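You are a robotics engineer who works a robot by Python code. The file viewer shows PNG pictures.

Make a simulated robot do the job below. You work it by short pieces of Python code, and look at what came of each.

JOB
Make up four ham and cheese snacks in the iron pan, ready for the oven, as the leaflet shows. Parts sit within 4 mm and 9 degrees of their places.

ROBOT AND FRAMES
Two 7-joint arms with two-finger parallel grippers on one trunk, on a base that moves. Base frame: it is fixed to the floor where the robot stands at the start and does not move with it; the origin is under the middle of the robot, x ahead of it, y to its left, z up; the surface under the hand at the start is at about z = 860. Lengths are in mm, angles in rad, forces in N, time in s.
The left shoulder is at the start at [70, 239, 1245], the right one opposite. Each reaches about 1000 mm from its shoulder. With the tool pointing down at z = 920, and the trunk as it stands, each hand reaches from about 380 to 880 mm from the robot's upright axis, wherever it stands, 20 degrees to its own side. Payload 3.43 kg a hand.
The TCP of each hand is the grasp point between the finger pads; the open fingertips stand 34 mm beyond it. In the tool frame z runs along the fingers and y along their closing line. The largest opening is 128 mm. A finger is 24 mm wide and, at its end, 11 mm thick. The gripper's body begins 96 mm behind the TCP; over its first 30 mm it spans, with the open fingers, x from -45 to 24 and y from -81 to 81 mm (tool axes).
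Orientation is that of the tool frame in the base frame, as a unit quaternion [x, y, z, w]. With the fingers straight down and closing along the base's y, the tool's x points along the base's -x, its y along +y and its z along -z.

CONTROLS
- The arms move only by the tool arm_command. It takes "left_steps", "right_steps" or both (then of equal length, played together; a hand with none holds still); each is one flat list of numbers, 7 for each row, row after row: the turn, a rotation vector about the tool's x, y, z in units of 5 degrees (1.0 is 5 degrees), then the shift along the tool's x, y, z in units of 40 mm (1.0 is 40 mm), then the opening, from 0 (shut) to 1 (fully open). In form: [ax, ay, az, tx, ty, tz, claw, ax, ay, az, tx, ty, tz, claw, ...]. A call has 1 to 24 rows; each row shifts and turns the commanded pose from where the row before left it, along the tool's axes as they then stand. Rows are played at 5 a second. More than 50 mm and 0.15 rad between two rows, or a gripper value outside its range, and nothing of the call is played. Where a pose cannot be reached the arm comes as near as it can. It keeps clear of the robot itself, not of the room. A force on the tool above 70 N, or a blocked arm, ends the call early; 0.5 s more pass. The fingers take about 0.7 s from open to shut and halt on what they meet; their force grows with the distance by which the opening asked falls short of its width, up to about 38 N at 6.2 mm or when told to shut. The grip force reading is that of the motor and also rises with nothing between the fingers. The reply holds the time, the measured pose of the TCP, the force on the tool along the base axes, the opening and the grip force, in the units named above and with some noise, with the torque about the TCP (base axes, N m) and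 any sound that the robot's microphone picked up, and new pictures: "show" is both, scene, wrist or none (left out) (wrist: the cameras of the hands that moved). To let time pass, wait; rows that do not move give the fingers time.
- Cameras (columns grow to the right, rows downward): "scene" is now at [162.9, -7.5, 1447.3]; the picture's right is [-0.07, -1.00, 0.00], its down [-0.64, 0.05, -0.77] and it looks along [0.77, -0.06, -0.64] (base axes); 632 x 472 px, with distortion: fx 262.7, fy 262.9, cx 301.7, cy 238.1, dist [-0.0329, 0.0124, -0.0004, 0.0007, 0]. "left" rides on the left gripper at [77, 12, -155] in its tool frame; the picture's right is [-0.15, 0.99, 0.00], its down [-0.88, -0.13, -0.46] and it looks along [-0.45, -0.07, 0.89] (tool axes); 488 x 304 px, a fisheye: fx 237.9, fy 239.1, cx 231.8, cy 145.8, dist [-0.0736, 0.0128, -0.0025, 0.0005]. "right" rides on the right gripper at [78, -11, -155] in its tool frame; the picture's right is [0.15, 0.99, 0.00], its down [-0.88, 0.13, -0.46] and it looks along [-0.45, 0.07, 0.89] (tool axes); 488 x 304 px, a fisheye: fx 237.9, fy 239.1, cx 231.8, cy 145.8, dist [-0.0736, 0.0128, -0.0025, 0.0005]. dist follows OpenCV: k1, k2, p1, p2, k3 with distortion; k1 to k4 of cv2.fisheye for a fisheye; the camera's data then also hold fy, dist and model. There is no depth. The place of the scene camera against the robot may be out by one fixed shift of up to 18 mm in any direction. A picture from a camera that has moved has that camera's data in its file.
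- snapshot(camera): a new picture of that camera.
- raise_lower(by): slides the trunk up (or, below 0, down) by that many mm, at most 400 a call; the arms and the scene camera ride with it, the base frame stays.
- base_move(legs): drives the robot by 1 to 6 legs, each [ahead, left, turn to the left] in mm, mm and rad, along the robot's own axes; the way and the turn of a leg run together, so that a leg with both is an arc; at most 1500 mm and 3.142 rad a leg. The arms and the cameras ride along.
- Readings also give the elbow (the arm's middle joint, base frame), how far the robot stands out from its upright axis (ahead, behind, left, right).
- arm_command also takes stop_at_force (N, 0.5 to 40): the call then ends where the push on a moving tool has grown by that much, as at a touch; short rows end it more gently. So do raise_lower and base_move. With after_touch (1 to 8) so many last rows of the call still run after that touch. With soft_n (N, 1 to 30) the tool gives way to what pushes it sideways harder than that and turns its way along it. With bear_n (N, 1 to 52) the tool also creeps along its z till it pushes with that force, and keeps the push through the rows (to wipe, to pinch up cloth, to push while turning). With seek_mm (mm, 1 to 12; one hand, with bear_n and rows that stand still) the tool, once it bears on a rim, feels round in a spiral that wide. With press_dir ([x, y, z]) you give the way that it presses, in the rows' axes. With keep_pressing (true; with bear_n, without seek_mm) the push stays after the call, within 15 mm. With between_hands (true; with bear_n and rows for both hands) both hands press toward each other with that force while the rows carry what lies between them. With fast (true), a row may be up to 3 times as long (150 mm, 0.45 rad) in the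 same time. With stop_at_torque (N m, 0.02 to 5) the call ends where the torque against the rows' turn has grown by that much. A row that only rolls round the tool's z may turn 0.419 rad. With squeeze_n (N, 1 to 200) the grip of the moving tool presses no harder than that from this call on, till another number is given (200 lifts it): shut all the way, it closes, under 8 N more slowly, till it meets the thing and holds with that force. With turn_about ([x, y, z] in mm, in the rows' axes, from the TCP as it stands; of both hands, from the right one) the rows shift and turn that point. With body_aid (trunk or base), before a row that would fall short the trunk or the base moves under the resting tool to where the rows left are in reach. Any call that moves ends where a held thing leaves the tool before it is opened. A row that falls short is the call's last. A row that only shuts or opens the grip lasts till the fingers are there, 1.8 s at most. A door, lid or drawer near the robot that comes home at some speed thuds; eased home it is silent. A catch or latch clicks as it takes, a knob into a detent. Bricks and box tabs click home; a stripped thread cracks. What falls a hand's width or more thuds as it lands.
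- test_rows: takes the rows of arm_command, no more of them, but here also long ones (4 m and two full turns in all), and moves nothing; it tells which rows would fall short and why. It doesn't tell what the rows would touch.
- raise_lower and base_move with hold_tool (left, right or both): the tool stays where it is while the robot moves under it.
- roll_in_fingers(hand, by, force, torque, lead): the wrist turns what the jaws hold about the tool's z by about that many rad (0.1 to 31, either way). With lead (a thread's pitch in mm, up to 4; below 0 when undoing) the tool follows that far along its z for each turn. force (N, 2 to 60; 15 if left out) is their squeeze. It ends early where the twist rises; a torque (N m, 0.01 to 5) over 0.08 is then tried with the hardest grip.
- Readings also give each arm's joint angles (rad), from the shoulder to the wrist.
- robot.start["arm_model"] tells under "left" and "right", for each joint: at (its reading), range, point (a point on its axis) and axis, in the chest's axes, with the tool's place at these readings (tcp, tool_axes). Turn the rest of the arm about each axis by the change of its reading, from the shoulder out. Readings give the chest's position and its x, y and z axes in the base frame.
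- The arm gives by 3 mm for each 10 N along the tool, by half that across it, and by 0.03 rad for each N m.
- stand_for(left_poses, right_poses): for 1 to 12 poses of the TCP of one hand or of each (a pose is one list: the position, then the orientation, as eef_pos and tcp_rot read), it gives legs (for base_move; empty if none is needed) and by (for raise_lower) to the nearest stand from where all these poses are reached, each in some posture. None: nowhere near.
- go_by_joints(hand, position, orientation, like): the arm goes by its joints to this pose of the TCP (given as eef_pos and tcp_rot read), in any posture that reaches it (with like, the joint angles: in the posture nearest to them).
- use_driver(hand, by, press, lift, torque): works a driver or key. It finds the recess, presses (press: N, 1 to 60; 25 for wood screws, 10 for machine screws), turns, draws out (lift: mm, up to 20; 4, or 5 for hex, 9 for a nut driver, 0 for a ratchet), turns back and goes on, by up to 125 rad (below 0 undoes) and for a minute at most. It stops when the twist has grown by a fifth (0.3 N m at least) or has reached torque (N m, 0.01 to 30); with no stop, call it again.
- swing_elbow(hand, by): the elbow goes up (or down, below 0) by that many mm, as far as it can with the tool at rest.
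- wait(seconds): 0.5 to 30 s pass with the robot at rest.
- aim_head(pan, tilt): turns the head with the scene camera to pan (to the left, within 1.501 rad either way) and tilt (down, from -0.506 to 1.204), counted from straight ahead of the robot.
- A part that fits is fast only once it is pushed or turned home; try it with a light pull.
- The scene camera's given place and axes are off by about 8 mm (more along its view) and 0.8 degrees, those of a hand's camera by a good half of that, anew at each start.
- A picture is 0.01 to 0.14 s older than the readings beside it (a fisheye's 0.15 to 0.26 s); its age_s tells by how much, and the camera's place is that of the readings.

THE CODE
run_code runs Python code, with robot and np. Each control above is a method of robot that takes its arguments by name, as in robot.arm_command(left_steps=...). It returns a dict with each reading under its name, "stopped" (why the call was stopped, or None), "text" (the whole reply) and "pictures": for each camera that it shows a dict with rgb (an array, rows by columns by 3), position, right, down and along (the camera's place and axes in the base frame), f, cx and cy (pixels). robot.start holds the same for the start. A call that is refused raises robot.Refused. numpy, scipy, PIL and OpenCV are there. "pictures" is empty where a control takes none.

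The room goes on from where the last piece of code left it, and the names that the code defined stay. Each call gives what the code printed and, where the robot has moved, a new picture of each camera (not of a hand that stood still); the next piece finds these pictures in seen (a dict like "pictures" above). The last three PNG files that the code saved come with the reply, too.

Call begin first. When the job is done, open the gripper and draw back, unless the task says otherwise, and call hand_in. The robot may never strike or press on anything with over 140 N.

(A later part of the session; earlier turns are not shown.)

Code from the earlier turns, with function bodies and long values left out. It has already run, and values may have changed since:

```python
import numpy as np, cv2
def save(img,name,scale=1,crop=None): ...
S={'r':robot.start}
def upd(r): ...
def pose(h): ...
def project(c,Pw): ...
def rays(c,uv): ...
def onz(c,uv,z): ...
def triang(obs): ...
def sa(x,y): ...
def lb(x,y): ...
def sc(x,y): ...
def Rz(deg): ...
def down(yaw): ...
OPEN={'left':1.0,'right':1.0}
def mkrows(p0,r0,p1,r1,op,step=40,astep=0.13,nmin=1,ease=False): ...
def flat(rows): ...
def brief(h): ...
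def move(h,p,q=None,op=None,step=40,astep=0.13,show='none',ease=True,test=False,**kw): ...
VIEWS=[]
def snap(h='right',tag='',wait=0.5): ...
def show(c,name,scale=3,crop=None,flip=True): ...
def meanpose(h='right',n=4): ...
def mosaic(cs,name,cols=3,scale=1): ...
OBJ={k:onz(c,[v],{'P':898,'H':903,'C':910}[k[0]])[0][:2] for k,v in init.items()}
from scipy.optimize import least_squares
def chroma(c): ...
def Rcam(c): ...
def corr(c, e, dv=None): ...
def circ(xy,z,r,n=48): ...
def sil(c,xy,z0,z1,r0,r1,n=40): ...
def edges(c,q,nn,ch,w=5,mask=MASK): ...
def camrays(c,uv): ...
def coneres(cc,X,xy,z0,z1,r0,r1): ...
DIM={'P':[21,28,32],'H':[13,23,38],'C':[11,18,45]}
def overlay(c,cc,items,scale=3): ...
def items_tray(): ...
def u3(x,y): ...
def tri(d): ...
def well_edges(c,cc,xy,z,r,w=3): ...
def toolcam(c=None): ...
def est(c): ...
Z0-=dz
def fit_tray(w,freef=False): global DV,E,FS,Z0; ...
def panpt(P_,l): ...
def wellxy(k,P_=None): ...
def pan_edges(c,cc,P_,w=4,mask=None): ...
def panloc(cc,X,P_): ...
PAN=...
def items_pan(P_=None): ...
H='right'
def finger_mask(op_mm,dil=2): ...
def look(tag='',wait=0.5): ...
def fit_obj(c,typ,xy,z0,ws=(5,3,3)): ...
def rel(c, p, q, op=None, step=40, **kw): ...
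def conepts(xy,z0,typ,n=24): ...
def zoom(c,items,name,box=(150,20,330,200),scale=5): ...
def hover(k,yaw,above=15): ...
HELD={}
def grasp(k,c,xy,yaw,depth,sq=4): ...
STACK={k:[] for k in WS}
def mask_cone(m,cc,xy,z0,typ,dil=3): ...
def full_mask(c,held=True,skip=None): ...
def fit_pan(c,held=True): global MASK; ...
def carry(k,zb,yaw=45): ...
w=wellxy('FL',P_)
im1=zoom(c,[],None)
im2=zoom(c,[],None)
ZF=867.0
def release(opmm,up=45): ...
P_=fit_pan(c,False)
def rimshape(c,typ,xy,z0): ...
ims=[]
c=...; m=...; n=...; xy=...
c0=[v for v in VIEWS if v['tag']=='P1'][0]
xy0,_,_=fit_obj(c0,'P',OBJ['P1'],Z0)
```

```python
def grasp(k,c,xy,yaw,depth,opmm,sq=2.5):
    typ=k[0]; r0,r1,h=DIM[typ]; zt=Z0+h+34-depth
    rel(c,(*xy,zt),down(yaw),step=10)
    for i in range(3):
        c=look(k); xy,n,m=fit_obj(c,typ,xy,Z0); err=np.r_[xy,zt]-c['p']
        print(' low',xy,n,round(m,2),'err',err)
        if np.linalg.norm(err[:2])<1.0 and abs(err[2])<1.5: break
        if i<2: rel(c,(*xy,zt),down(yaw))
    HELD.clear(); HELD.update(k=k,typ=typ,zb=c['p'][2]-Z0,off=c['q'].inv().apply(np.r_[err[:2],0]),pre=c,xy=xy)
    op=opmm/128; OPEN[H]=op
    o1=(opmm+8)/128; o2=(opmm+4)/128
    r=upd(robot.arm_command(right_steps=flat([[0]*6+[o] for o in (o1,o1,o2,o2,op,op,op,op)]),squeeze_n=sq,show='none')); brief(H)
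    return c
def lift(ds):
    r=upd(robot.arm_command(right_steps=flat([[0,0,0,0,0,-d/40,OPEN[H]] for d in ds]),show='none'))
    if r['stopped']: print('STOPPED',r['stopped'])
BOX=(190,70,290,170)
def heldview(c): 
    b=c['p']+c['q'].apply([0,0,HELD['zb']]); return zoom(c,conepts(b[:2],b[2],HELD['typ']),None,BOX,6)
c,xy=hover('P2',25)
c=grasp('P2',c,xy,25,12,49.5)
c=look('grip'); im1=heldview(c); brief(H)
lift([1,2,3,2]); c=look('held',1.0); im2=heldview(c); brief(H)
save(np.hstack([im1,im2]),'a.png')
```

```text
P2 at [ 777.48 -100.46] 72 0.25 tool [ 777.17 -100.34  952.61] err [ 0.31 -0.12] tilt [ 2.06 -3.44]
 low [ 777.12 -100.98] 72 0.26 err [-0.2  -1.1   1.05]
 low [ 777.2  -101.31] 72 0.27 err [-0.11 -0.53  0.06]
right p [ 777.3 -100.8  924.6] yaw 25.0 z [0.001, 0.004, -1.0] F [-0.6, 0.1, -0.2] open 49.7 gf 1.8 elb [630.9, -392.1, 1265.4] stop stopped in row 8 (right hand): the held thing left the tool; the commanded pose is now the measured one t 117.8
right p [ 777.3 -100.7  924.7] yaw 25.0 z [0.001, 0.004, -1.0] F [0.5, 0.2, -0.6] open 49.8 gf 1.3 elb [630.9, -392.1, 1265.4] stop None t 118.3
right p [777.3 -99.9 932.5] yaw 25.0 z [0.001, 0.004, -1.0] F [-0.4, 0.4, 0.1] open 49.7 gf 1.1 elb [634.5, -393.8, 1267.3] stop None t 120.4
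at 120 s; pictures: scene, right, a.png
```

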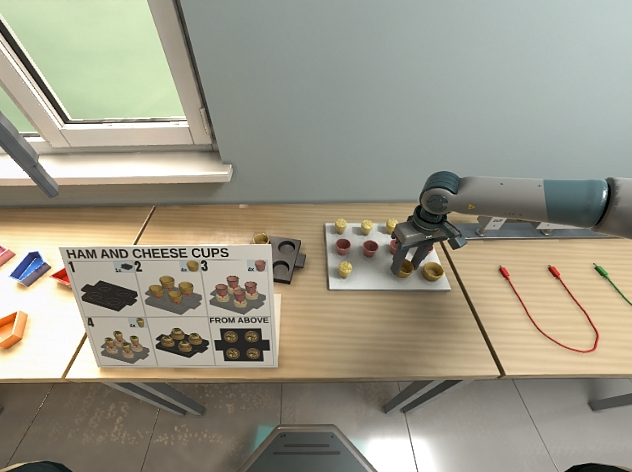

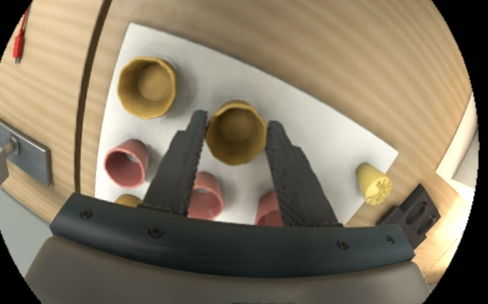

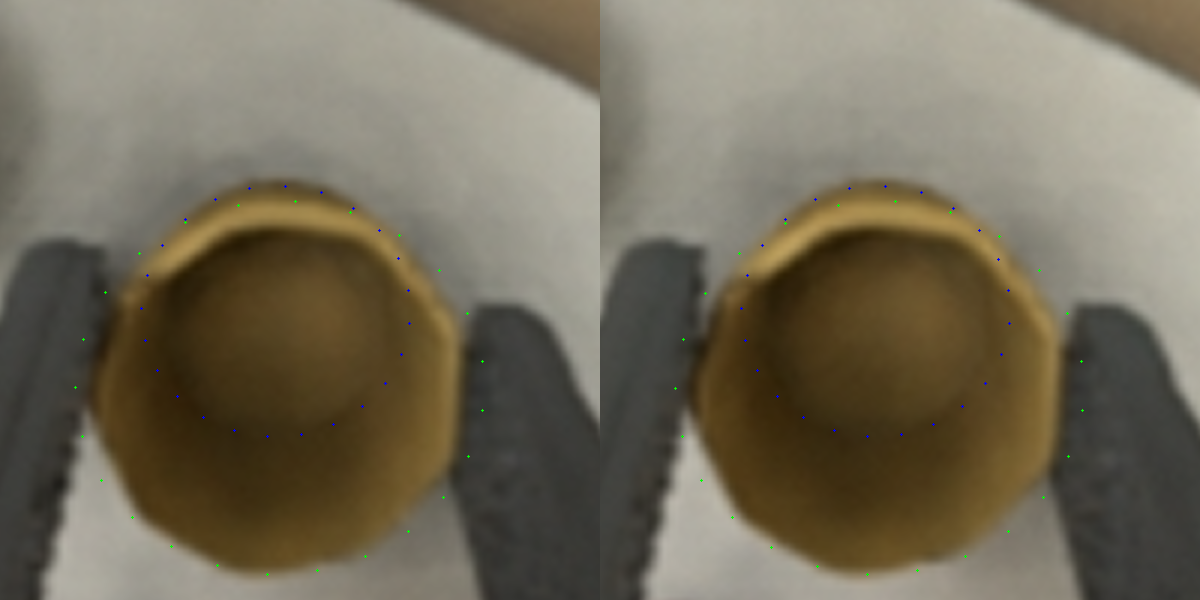

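```python
class Halt(Exception): pass
_move=move
def move(h,p,q=None,**kw):
    r=_move(h,p,q,**kw)
    if not kw.get('test'):
        if r['stopped']: raise Halt(r['stopped'])
        if np.linalg.norm(pose(h)[0]-np.array(p))>8: raise Halt('fell short: '+r['text'])
    return r
def slipcheck(c):
    # shift of the held part's picture since the grip
    a=HELD['ref']['rgb'][100:165,212:262].astype(np.float32); b=c['rgb'][90:175,202:272].astype(np.float32)
    f=lambda im:(im[...,0]-im[...,2])/(im.sum(2)+30)
    R=cv2.matchTemplate(f(b),f(a),cv2.TM_CCOEFF_NORMED); j,i=np.unravel_index(R.argmax(),R.shape)
    print('  slip px',i-10,j-10,'corr %.2f'%R.max()); return np.hypot(i-10,j-10)
def setdown(k,zb_final,zb_mid,yaw=45,off=(0,0),tgt=None):
    # hover -> mid -> final, each corrected by the pan's picture
    for zb,tol in ((None,None),(zb_mid,0.9)):
        for it in range(3):
            c=look('over'); P_=fit_pan(c); w=wellxy(k,P_)+np.array(off)
            if slipcheck(c)>2.5: 
                save(np.hstack([heldview(HELD['ref']),heldview(c)]),'slip.png'); raise Halt('slip?')
            err=w-c['p'][:2]; print('  tool',c['p'],'err',err,'bottom %.1f'%(c['p'][2]-HELD['zb']),'tilt',c['q'].apply([0,0,1])[:2]*1000)
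            if zb is None: rel(c,(*w,zb_mid+HELD['zb']),down(yaw),step=5); break
            if np.linalg.norm(err)<tol or it==2: break
            rel(c,(*w,zb_mid+HELD['zb']),down(yaw),step=5)
    rel(c,(*w,zb_final+HELD['zb']),down(yaw),step=2.0); brief(H)
    c=look('set'); P_=fit_pan(c); print('  set: err',wellxy(k,P_)+np.array(off)-c['p'][:2],'bottom %.1f'%(c['p'][2]-HELD['zb'])); slipcheck(c); brief(H)
    return c
HELD['ref']=c
lift([3,6,10,12,12,8,4]); c=look('held'); slipcheck(c)
carry('FR',PAN[3]+10)
c=setdown('FR',ZF,PAN[3]-1)
save(np.hstack([heldview(HELD['ref']),heldview(c)]),'a.png')
```

```text
slip px 0 0 corr 0.97
right p [816.7 246.3 936.3] yaw 45.0 z [-0.002, 0.004, -1.0] F [0.2, 0.5, -0.1] open 49.7 gf 1.6 elb [696.5, -66.3, 1248.7] stop None t 127.9
  pan d [0.43 1.23] ang -0.06 dz 0.8 [('FR', 13), ('NR', 45), ('NL', 43)] [(0, 1, 12), (0, -1, 48), (1, 1, 13)] med 0.13
  slip px 0 0 corr 0.84
  tool [816.39 246.79 935.98] err [-2.23  0.41] bottom 884.5 tilt [-1.27  3.8 ]
  pan d [-0.39  1.  ] ang -0.09 dz 1.3 [('NR', 48), ('NL', 39)] [(0, 1, 16), (0, -1, 48), (1, 1, 13)] med 0.13
  slip px 0 0 corr 0.85
  tool [813.3  247.36 925.75] err [ 0.02 -0.41] bottom 874.2 tilt [-1.7   3.39]
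right p [813.4 245.8 918.4] yaw 45.0 z [-0.001, -0.007, -1.0] F [-0.4, 1.0, -0.4] open 49.7 gf 1.5 elb [696.3, -63.7, 1236.5] stop None t 131.6
  pan d [0.67 0.66] ang -0.04 dz 0.9 [('NR', 48), ('NL', 40)] [(0, 1, 18), (0, -1, 48), (1, 1, 13)] med 0.12
  set: err [0.16 0.75] bottom 866.8
  slip px 0 0 corr 0.85
right p [813.4 245.8 918.4] yaw 45.0 z [-0.0, -0.004, -1.0] F [0.3, -1.6, 0.3] open 49.8 gf 1.0 elb [696.3, -63.7, 1236.5] stop None t 132.1
at 132 s; pictures: scene, right, a.png
```

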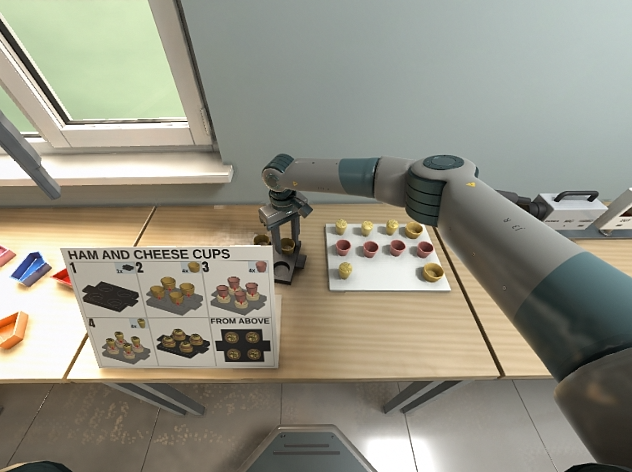

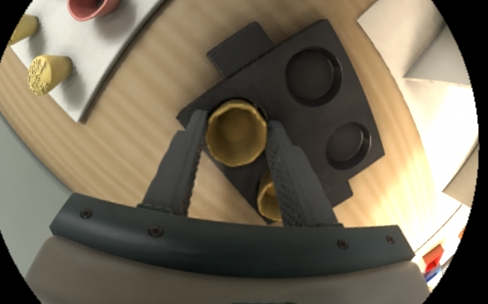

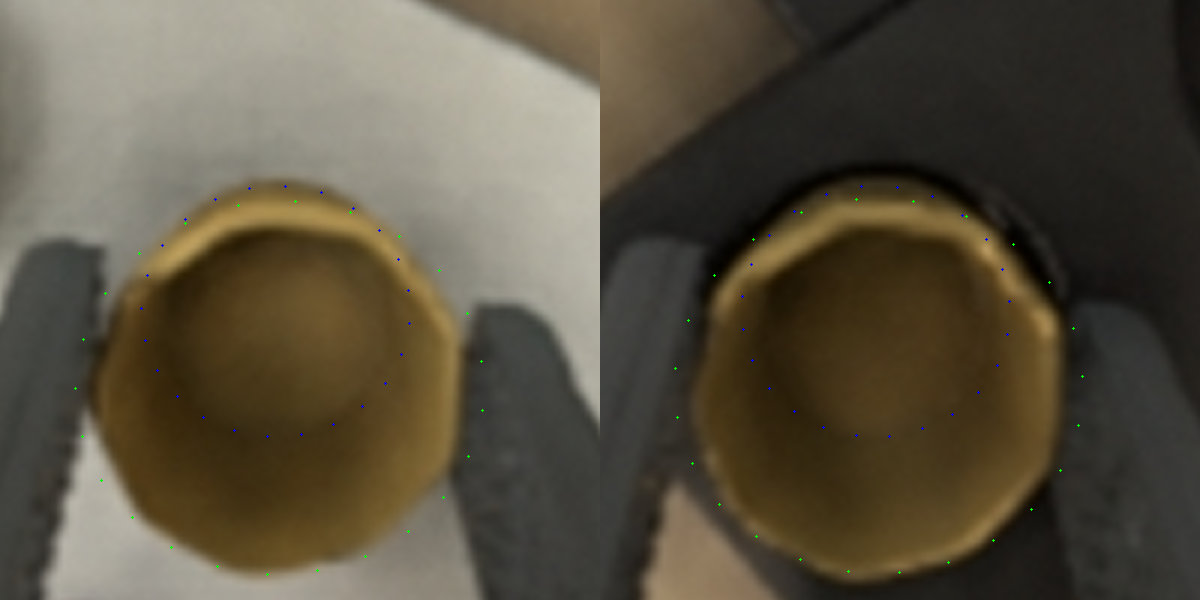

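```python
def check(k,typ,z0,name=None):
    c=look('placed'); P_=fit_pan(c,False); xy,n,m=fit_obj(c,typ,wellxy(k,P_),z0); print('part-well',xy-wellxy(k,P_),n,m); rimshape(c,typ,xy,z0)
    return zoom(c,conepts(xy,z0,typ),name,(180,55,290,165),6)
release(68,40); STACK['FR'].append(('P',wellxy('FR'),ZF))
check('FR','P',ZF,'a.png')
def pick(k,yaw,depth,opmm,sq=2.5):
    c,xy=hover(k,yaw)
    c=grasp(k,c,xy,yaw,depth,opmm,sq)
    c=look('grip'); im1=heldview(c); HELD['ref']=c
    lift([1,2,3,2]); c=look('held',1.0); im2=heldview(c); brief(H); s=slipcheck(c)
    save(np.hstack([im1,im2]),'b.png')
    if s>1.5: raise Halt('slip at lift')
    lift([3,6,10,12,12,8,4]); c=look('held'); slipcheck(c)
pick('P3',20,12,50.0)
```

```text
right p [813.5 246.  918.2] yaw 45.0 z [-0.001, -0.007, -1.0] F [0.2, 0.3, 0.1] open 67.7 gf 0.0 elb [690.1, -63.0, 1239.5] stop None t 133.3
  pan d [ 0.11 -0.27] ang -0.04 dz 1.0 [('NR', 48), ('NL', 37)] [(0, 1, 20), (0, -1, 48), (1, 1, 13)] med 0.10
part-well [ 0.15 -0.66] 72 0.5001932869859029
  dr -0.16 shift [0.02 0.03] oval 0.70 long axis 55 72
P3 at [ 784.09 -184.1 ] 72 0.33 tool [ 783.79 -182.71  951.28] err [ 0.3  -1.39] tilt [-5.42 -4.95]
 low [ 784.34 -184.06] 72 0.25 err [ 0.16 -0.26  1.74]
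 low [ 784.17 -183.33] 72 0.28 err [-0.48  0.7  -1.15]
right p [ 784.7 -183.5  925. ] yaw 20.3 z [0.003, 0.005, -1.0] F [-0.8, -0.8, 1.1] open 50.6 gf 1.0 elb [594.3, -444.8, 1274.2] stop None t 147.0
right p [ 784.2 -184.1  933.1] yaw 20.3 z [0.003, 0.005, -1.0] F [-0.4, -0.5, -0.5] open 50.6 gf 1.3 elb [590.1, -450.4, 1276.5] stop None t 149.8
  slip px 0 0 corr 0.99
  slip px 0 0 corr 0.97
at 152 s; pictures: scene, right, a.png, b.png
```

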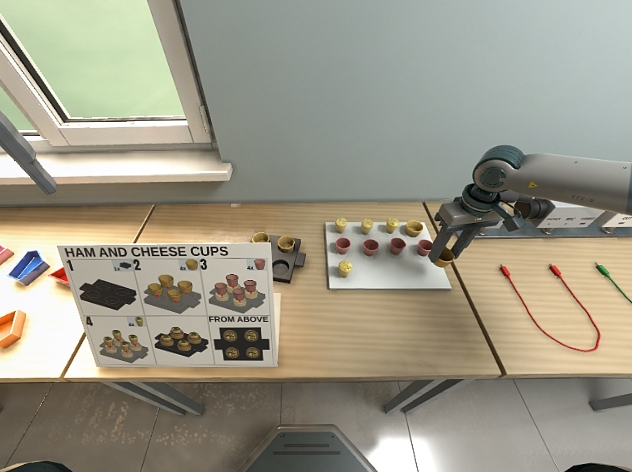

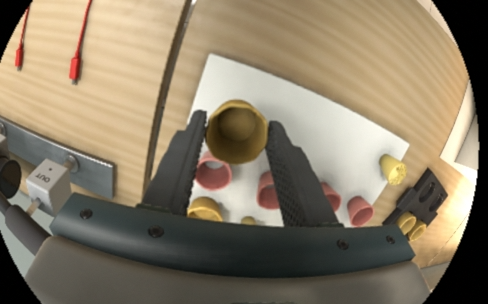

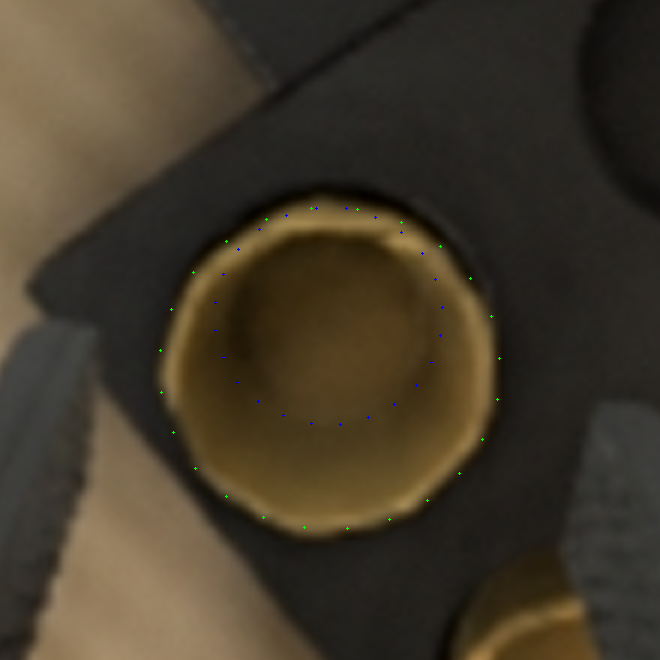

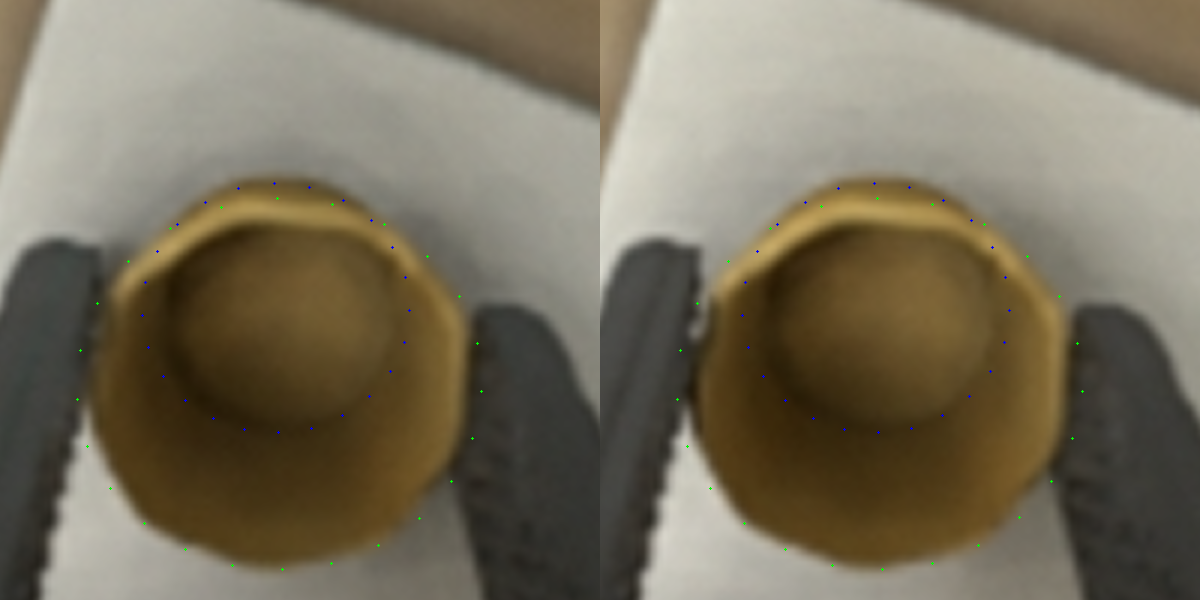

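```python
def carry(k,zb,yaw=47):
    xy=wellxy(k); p,_=pose(H); zc=935+HELD['zb']
    if p[2]<zc-8: move(H,(p[0],p[1],zc),step=20)
    if k[0]=='N':
        move(H,(800,200,zc),down(yaw),step=32)
    move(H,(*xy,zc),down(yaw),step=32)
    move(H,(*xy,zb+HELD['zb']),down(yaw),step=20); brief(H)
def leave():
    p,_=pose(H)
    if p[2]<975: move(H,(p[0],p[1],985),step=20)
    move(H,(810,170,990),down(40))
carry('NL',PAN[3]+10)
c=setdown('NL',ZF,PAN[3]-1,yaw=47)
save(np.hstack([heldview(HELD['ref']),heldview(c)]),'a.png')
```

```text
right p [734.4 328.9 939.5] yaw 46.9 z [-0.001, -0.003, -1.0] F [0.7, -0.2, 0.5] open 50.6 gf 1.1 elb [676.0, -0.4, 1246.8] stop None t 159.6
  pan d [ 0.37 -0.12] ang 0.02 dz 0.9 [('NR', 46), ('NL', 13)] [(0, 1, 12), (1, -1, 15)] med 0.12
  slip px 0 0 corr 0.85
  tool [733.51 329.58 939.47] err [ 1.35 -1.3 ] bottom 886.8 tilt [-0.58 -1.7 ]
  pan d [ 1.48 -0.38] ang 0.01 dz 0.4 [('NR', 43)] [(0, 1, 6), (1, -1, 17)] med 0.12
  slip px 0 0 corr 0.83
  tool [736.12 327.28 925.62] err [-0.14  0.74] bottom 872.9 tilt [-2.  -1.7]
right p [737.4 328.3 918.6] yaw 46.8 z [-0.002, -0.001, -1.0] F [0.4, -1.0, -0.6] open 50.6 gf 1.0 elb [674.6, 3.6, 1239.6] stop None t 163.2
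  pan d [1.71 0.43] ang 0.04 dz 0.7 [('NR', 39)] [(0, 1, 7), (1, -1, 12)] med 0.10
  set: err [-0.64 -0.1 ] bottom 866.9
  slip px 0 0 corr 0.82
right p [737.4 328.4 918.6] yaw 46.8 z [-0.002, -0.001, -1.0] F [0.1, -0.1, -0.6] open 50.6 gf 0.5 elb [674.6, 3.6, 1239.6] stop None t 163.7
at 164 s; pictures: scene, right, a.png
```

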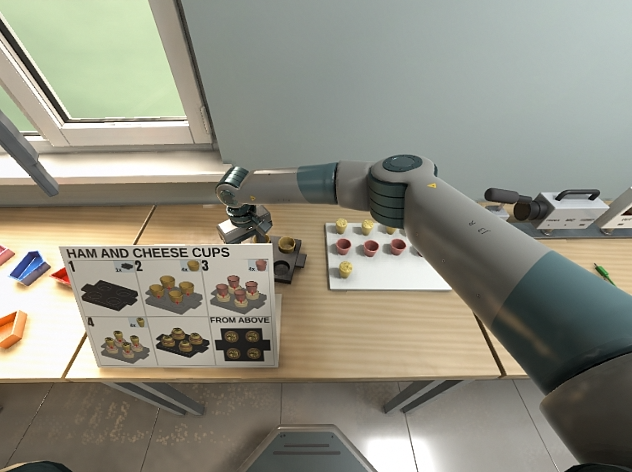

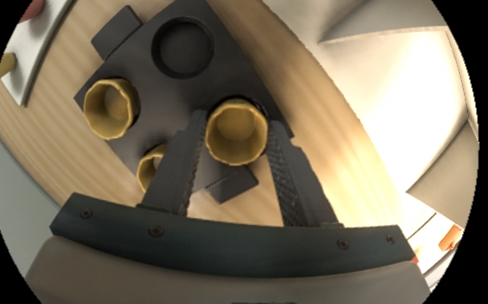

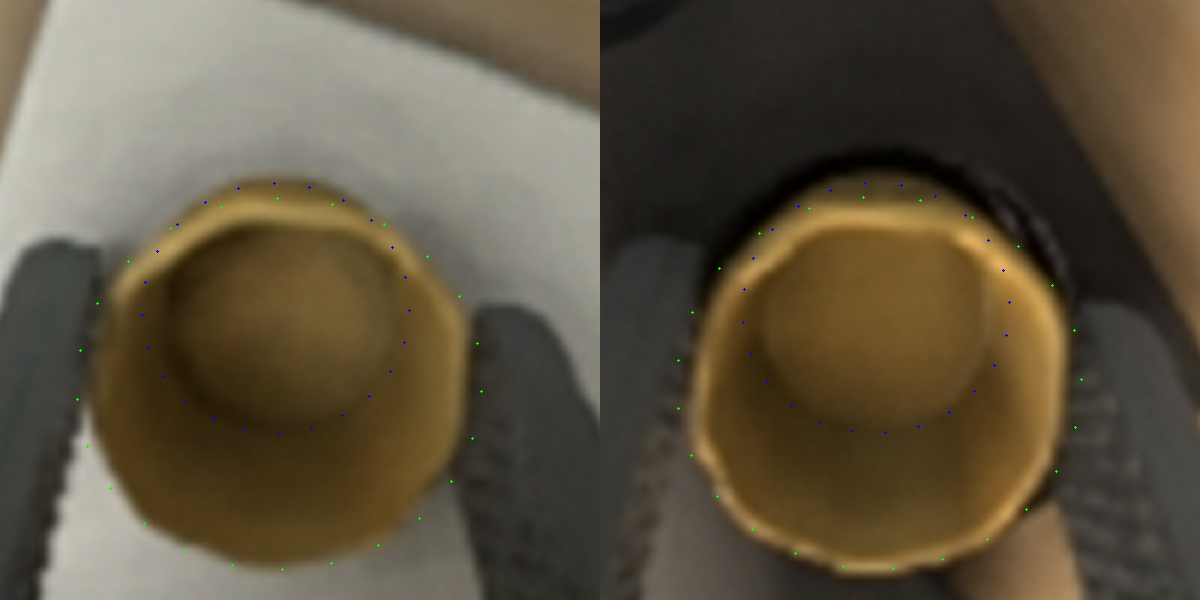

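```python
rel(c,c['p']+[-1.4,0,0.3],down(47),step=2)
release(68,45); STACK['NL'].append(('P',wellxy('NL'),ZF))
check('NL','P',ZF,'a.png')
leave()
pick('P4',20,12,50.0)
```

```text
right p [735.9 328.5 921.4] yaw 47.4 z [0.003, 0.003, -1.0] F [0.5, 0.3, 0.4] open 68.4 gf 0.1 elb [673.1, 0.8, 1236.5] stop None t 165.4
  pan d [ 1.53 -0.12] ang 0.02 dz -0.2 [('NR', 45)] [(0, 1, 13), (1, 1, 3), (1, -1, 18)] med 0.10
part-well [-0.52 -0.05] 64 0.46397142698132576
  dr -0.15 shift [ 0.02 -0.1 ] oval 0.55 long axis 45 64
P4 at [ 944.76 -145.58] 72 0.27 tool [ 942.86 -144.3   951.47] err [ 1.9  -1.28] tilt [ 0.69 -0.68]
P4 at [ 944.2  -146.09] 72 0.22 tool [ 944.79 -146.09  950.66] err [-0.59  0.  ] tilt [-0.64 -0.01]
 low [ 944.69 -145.32] 72 0.27 err [ 0.27  0.08 -1.41]
right p [ 945.3 -145.9  925.3] yaw 20.0 z [-0.005, 0.003, -1.0] F [0.4, 0.2, 0.3] open 50.2 gf 0.0 elb [670.4, -328.5, 1258.0] stop stopped in row 8 (right hand): the held thing left the tool; the commanded pose is now the measured one t 181.4
right p [ 945.1 -147.   932.3] yaw 20.0 z [-0.005, 0.003, -1.0] F [-0.3, 0.4, -0.5] open 50.2 gf 0.1 elb [667.6, -328.8, 1258.7] stop None t 184.1
  slip px 1 -3 corr 0.97
Traceback (most recent call last):
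  File "code30", line 6, in <module>
    pick('P4',20,12,50.0)
    ~~~~^^^^^^^^^^^^^^^^^
  File "code28", line 13, in pick
    if s>1.5: raise Halt('slip at lift')
              ^^^^^^^^^^^^^^^^^^^^^^^^^^
Halt: slip at lift
at 184 s; pictures: scene, right, a.png, b.png
```

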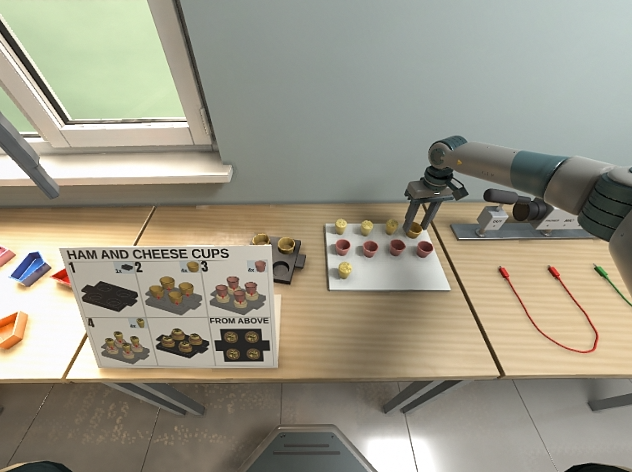

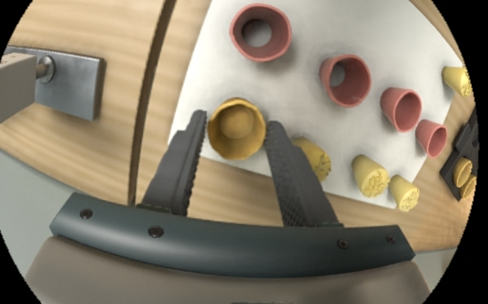

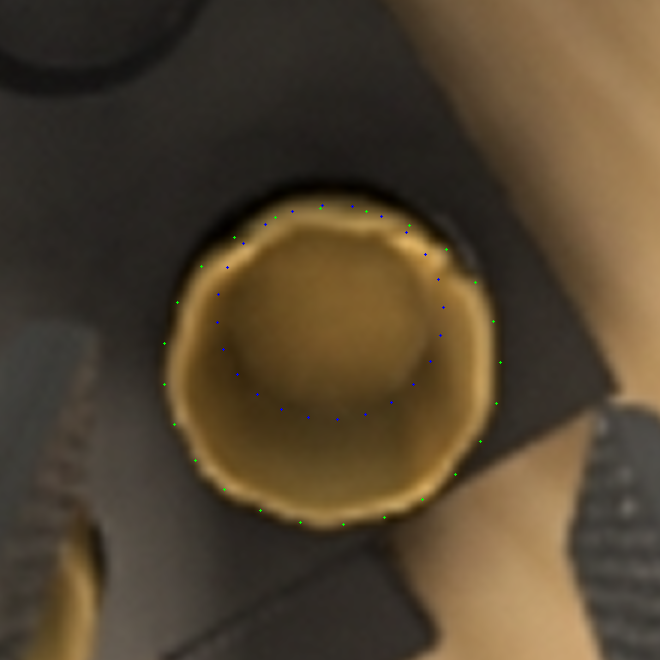

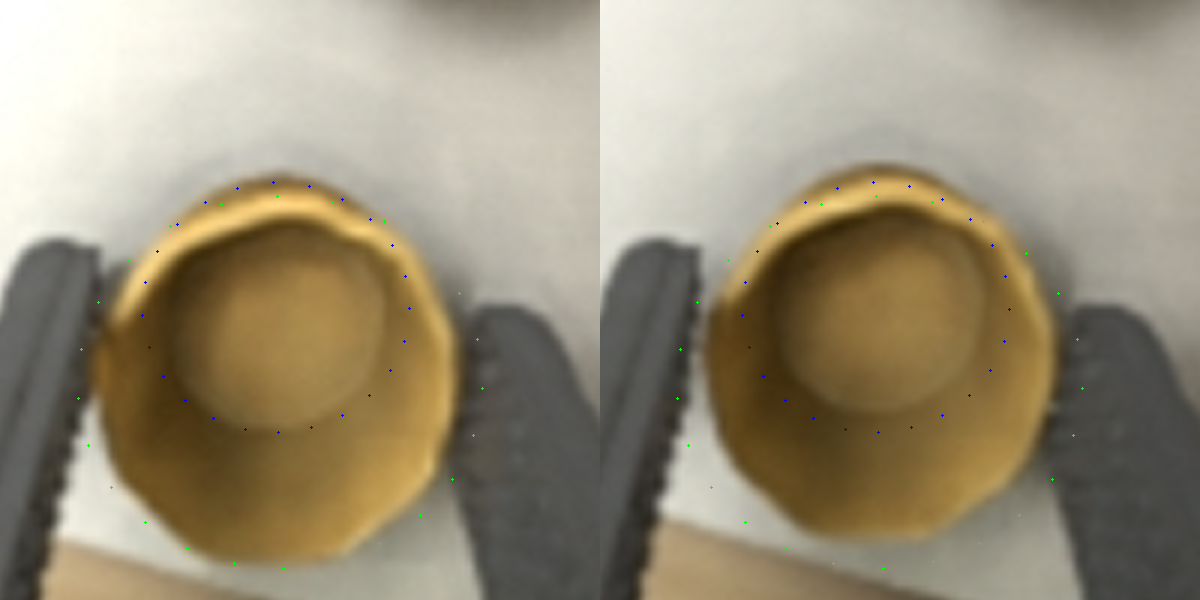

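```python
pre=HELD['pre']; xy=HELD['xy']; ref=HELD['ref']
rimshape(pre,'P',xy,Z0)
op=71/128; OPEN[H]=op
upd(robot.arm_command(right_steps=flat([[0]*6+[op]]*4),show='none')); brief(H)
c=look('P4b'); xy2,n,m=fit_obj(c,'P',xy,Z0); print(xy,xy2,n,m); rimshape(c,'P',xy2,Z0)
ims=[zoom(pre,conepts(xy,Z0,'P'),None,BOX,6),zoom(c,conepts(xy2,Z0,'P'),None,BOX,6)]
c=look('P4b',5); xy2,n,m=fit_obj(c,'P',xy,Z0); rimshape(c,'P',xy2,Z0); ims.append(zoom(c,conepts(xy2,Z0,'P'),None,BOX,6))
save(np.hstack(ims),'a.png')
```

```text
dr 0.04 shift [0.04 0.01] oval 0.29 long axis 41 72
right p [ 946.1 -147.2  932.6] yaw 20.0 z [-0.005, 0.003, -1.0] F [0.3, -0.4, -0.3] open 71.3 gf 0.1 elb [664.2, -327.8, 1262.4] stop None t 185.2
[ 944.69 -145.32] [ 944.08 -145.02] 59 0.6446276010119085
  dr -1.44 shift [ 0.75 -1.68] oval 1.31 long axis 22 63
  dr -1.44 shift [ 0.77 -1.73] oval 1.31 long axis 23 63
at 191 s; pictures: scene, right, a.png
```

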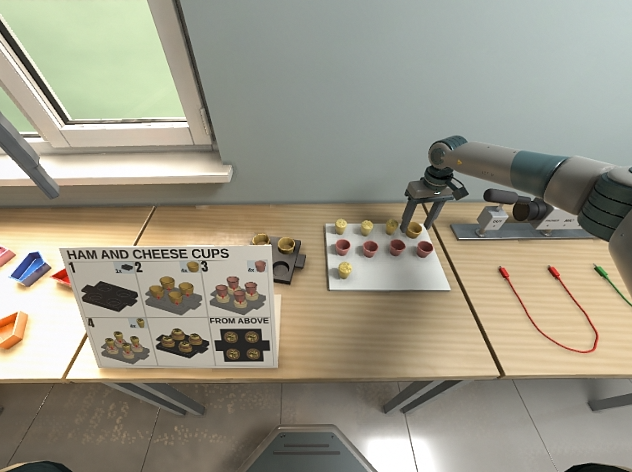

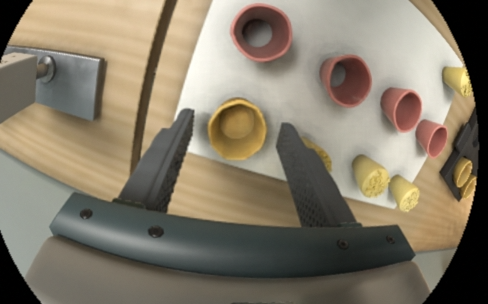

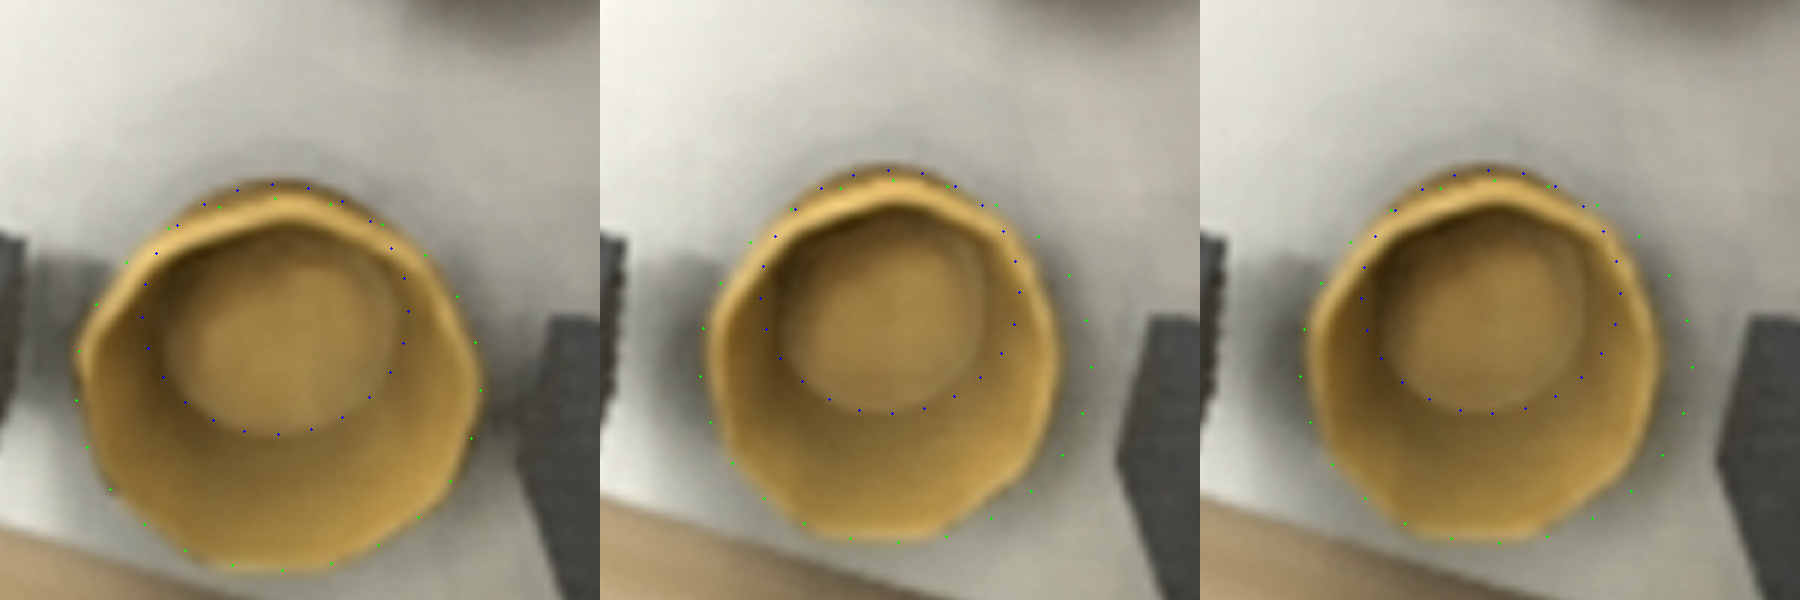

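```python
OBJ['P4']=np.array([944.8,-146.6])
HELD.clear()
lift([4,10,15,15,10,4])
for sq in (1.0,1.5,2.5,4):
    r=upd(robot.arm_command(right_steps=flat([[0]*6+[1.0]]*2),squeeze_n=20,show='none')); t0=r['time']; log=[(0,r['right_opening'])]
    r=upd(robot.arm_command(right_steps=flat([[0,0,0,0,0,-0.01,0.0]]),squeeze_n=sq,show='none')); log.append((round(r['time']-t0,2),r['right_opening'],r['right_gripper_force']))
    for i in range(6):
        if r['right_opening']<1: break
        r=upd(robot.wait(seconds=0.5)); log.append((round(r['time']-t0,2),r['right_opening'],r['right_gripper_force']))
    print(sq,log)
r=upd(robot.arm_command(right_steps=flat([[0]*6+[70/128]]*2),squeeze_n=20,show='none')); OPEN[H]=70/128; brief(H)
```

```text
1.0 [(0, 127.8), (5.6, 46.2, 0.0), (6.4, 35.1, 0.1), (7.2, 22.7, 0.0), (7.9, 11.0, 0.0), (8.6, 0.0, 6.9)]
1.5 [(0, 128.0), (5.6, 44.0, 0.1), (6.4, 33.2, 0.0), (7.2, 22.1, 0.0), (8.0, 11.1, 0.1), (8.6, 0.0, 7.3)]
2.5 [(0, 128.1), (5.7, 44.4, 0.1), (6.5, 31.7, 0.0), (7.3, 19.7, 0.0), (8.1, 6.0, 0.1), (8.8, 0.0, 7.0)]
4 [(0, 128.0), (5.8, 42.8, 0.1), (6.6, 30.5, 0.0), (7.4, 18.6, 0.0), (8.1, 2.4, 0.2), (8.7, 0.0, 29.7)]
right p [ 946.  -147.5  994.3] yaw 20.0 z [-0.001, 0.008, -1.0] F [-0.8, -0.5, -0.2] open 70.3 gf 0.1 elb [668.4, -339.6, 1289.0] stop None t 232.8
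at 233 s; pictures: scene, right
```

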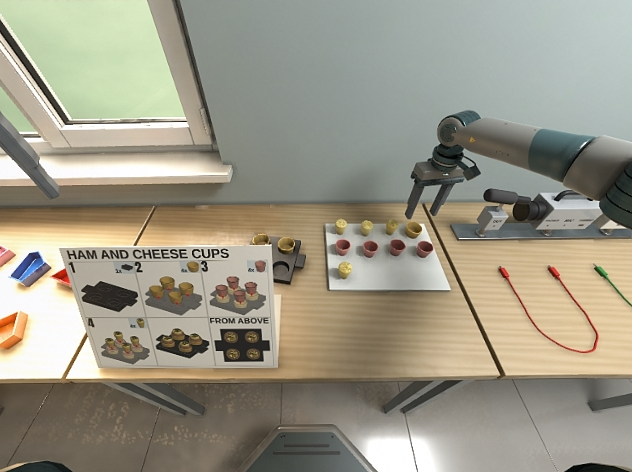

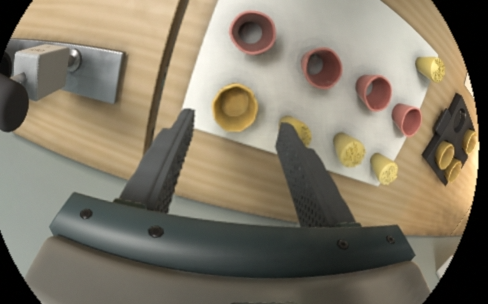

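```python
def fit_obj(c,typ,xy,z0,ws=(6,5,5)):
    cc=c['cc']; r0,r1,h=DIM[typ]; xy=np.array(xy,float)
    for w in ws:
        q,nn=sil(cc,xy,z0,z0+h,r0,r1,n=72)
        e=edges(c,q,nn,'R' if typ=='H' else 'Y',w,c['mask'])
        X=camrays(c,e); v=onz(cc,e,z0+h)[:,:2]-xy; a=np.arctan2(v[:,1],v[:,0])
        s=least_squares(lambda x:np.r_[coneres(cc,X,x[:2],z0,z0+h,r0,r1)-x[2]-x[3]*np.cos(2*a)-x[4]*np.sin(2*a),0.5*x[2:]],np.r_[xy,0,0,0],loss='soft_l1',f_scale=0.5); xy=s.x[:2]
    S['shape']=s.x[2:]
    return xy,len(e),float(np.median(np.abs(s.fun)))
def shape():
    k=S['shape']; return 'dr %.2f oval %.2f long %.0f'%(k[0],np.hypot(k[1],k[2]),np.degrees(np.arctan2(k[2],k[1]))/2)
def grasp(k,c,xy,yaw,depth,opmm,sq=1.5):
    typ=k[0]; r0,r1,h=DIM[typ]; zt=Z0+h+34-depth
    rel(c,(*xy,zt),down(yaw),step=10)
    for i in range(4):
        c=look(k); xy,n,m=fit_obj(c,typ,xy,Z0); err=np.r_[xy,zt]-c['p']
        print(' low',xy,n,round(m,2),'err',err,shape())
        if np.linalg.norm(err[:2])<0.8 and abs(err[2])<1.3: break
        if i<3: rel(c,(*xy,zt),down(yaw))
    HELD.clear(); HELD.update(k=k,typ=typ,zb=c['p'][2]-Z0,off=c['q'].inv().apply(np.r_[err[:2],0]),pre=c,xy=xy)
    OPEN[H]=0.0
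    r=upd(robot.arm_command(right_steps=flat([[0]*7]*3),squeeze_n=sq,show='none')); brief(H)
    upd(robot.wait(seconds=0.6)); brief(H)
    return c
def pick(k,yaw,depth,sq=1.5):
    c,xy=hover(k,yaw)
    c=grasp(k,c,xy,yaw,depth,0,sq)
    c=look('grip'); im1=heldview(c); HELD['ref']=c
    lift([1,2,2,1]); c=look('held',1.0); im2=heldview(c); brief(H); s=slipcheck(c)
    save(np.hstack([zoom(HELD['pre'],conepts(HELD['xy'],Z0,k[0]),None,BOX,6),im1,im2]),'b.png')
    if s>1.5: raise Halt('slip at lift')
pick('P4',20,12,1.5)
```

```text
P4 at [ 944.11 -147.26] 72 0.18 tool [ 943.45 -146.08  950.89] err [ 0.66 -1.18] tilt [-3.13  2.26]
 low [ 945.14 -146.76] 65 0.2 err [-0.44  0.71 -1.33] dr -1.29 oval 1.37 long 22
 low [ 943.78 -146.4 ] 64 0.23 err [-0.2  -0.66  1.4 ] dr -1.49 oval 1.36 long 23
 low [ 945.15 -146.64] 67 0.2 err [ 0.48  0.38 -0.67] dr -1.38 oval 1.35 long 23
right p [ 944.8 -147.5  924.8] yaw 19.9 z [-0.004, 0.01, -1.0] F [0.2, 0.0, 0.1] open 49.2 gf 1.7 elb [667.6, -325.7, 1255.1] stop None t 241.4
right p [ 944.8 -147.5  924.8] yaw 19.9 z [-0.004, 0.01, -1.0] F [-0.2, -0.1, -0.4] open 49.2 gf 1.5 elb [667.6, -325.7, 1255.1] stop None t 242.0
right p [ 946.4 -146.7  931.4] yaw 19.9 z [-0.004, 0.01, -1.0] F [-0.1, 0.9, -0.4] open 49.2 gf 1.6 elb [666.7, -326.3, 1254.0] stop None t 244.9
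  slip px 0 0 corr 0.99
at 245 s; pictures: scene, right, b.png
```

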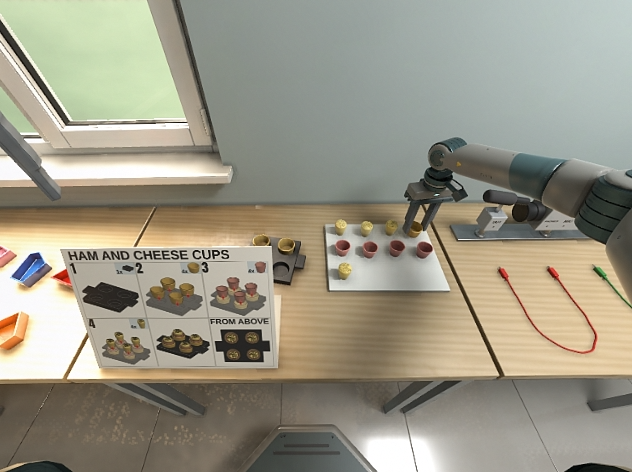

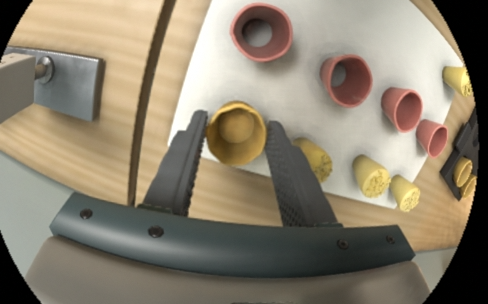

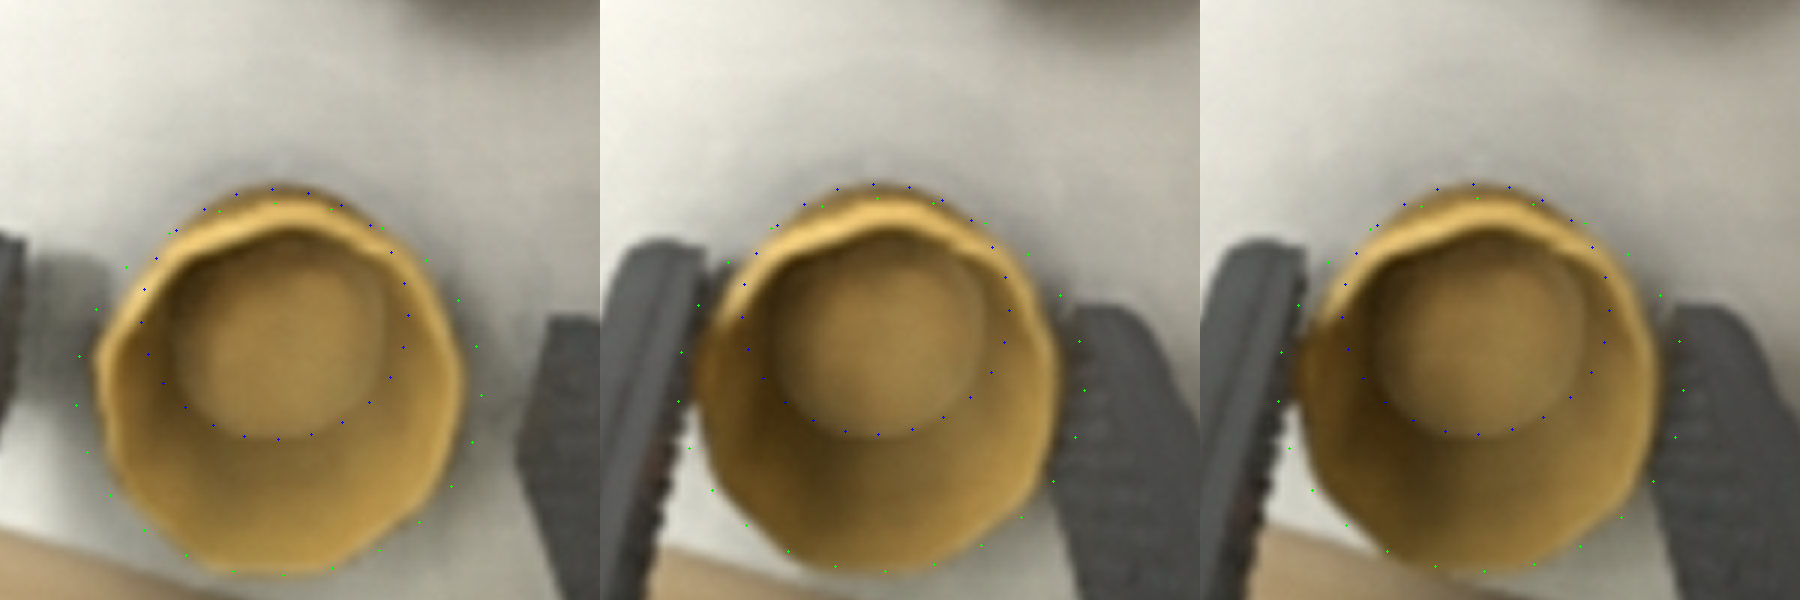

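```python
lift([3,6,10,12,12,8,4]); c=look('held'); 
if slipcheck(c)>1.5: raise Halt('slip')
carry('NR',PAN[3]+10,yaw=48)
c=setdown('NR',ZF,PAN[3]-1,yaw=48)
save(overlay(c,c['cc'],items_pan()),'b.png')
save(np.hstack([heldview(HELD['ref']),heldview(c)]),'a.png')
```

```text
slip px 0 0 corr 0.96
right p [732.2 244.9 936.9] yaw 47.9 z [0.0, 0.0, -1.0] F [-0.5, 0.3, -0.7] open 49.2 gf 1.9 elb [699.6, -85.6, 1245.1] stop None t 254.2
  pan d [0.53 0.04] ang -0.04 dz -0.1 [('NR', 11)] [(0, 1, 4)] med 0.13
  slip px -1 -2 corr 0.79
  tool [733.28 246.6  936.3 ] err [0.16 1.06] bottom 884.1 tilt [-2.11 -1.64]
  pan d [ 1.   -0.02] ang 0.04 dz 0.0 [] [(0, 1, 5)] med 0.05
  slip px 0 -2 corr 0.80
  tool [733.47 248.46 926.6 ] err [ 0.5  -0.92] bottom 874.4 tilt [-1.08 -1.51]
  pan d [ 1.19 -0.02] ang 0.04 dz 0.0 [] [(0, 1, 5)] med 0.05
  slip px 0 -2 corr 0.80
  tool [733.64 247.96 925.72] err [ 0.52 -0.42] bottom 873.5 tilt [5.25 7.44]
right p [735.8 247.  919.3] yaw 48.0 z [-0.005, -0.004, -1.0] F [-0.3, 0.4, -0.4] open 49.2 gf 1.4 elb [694.8, -88.1, 1234.3] stop None t 259.1
  pan d [ 1.7  -0.02] ang 0.05 dz 0.0 [] [(0, 1, 5)] med 0.06
  set: err [-0.23 -0.12] bottom 866.7
  slip px 0 -2 corr 0.81
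right p [735.9 246.9 919.3] yaw 48.0 z [-0.005, -0.004, -1.0] F [-0.9, -0.2, 0.7] open 49.2 gf 1.5 elb [694.8, -88.1, 1234.3] stop None t 259.6
at 260 s; pictures: scene, right, b.png, a.png
```

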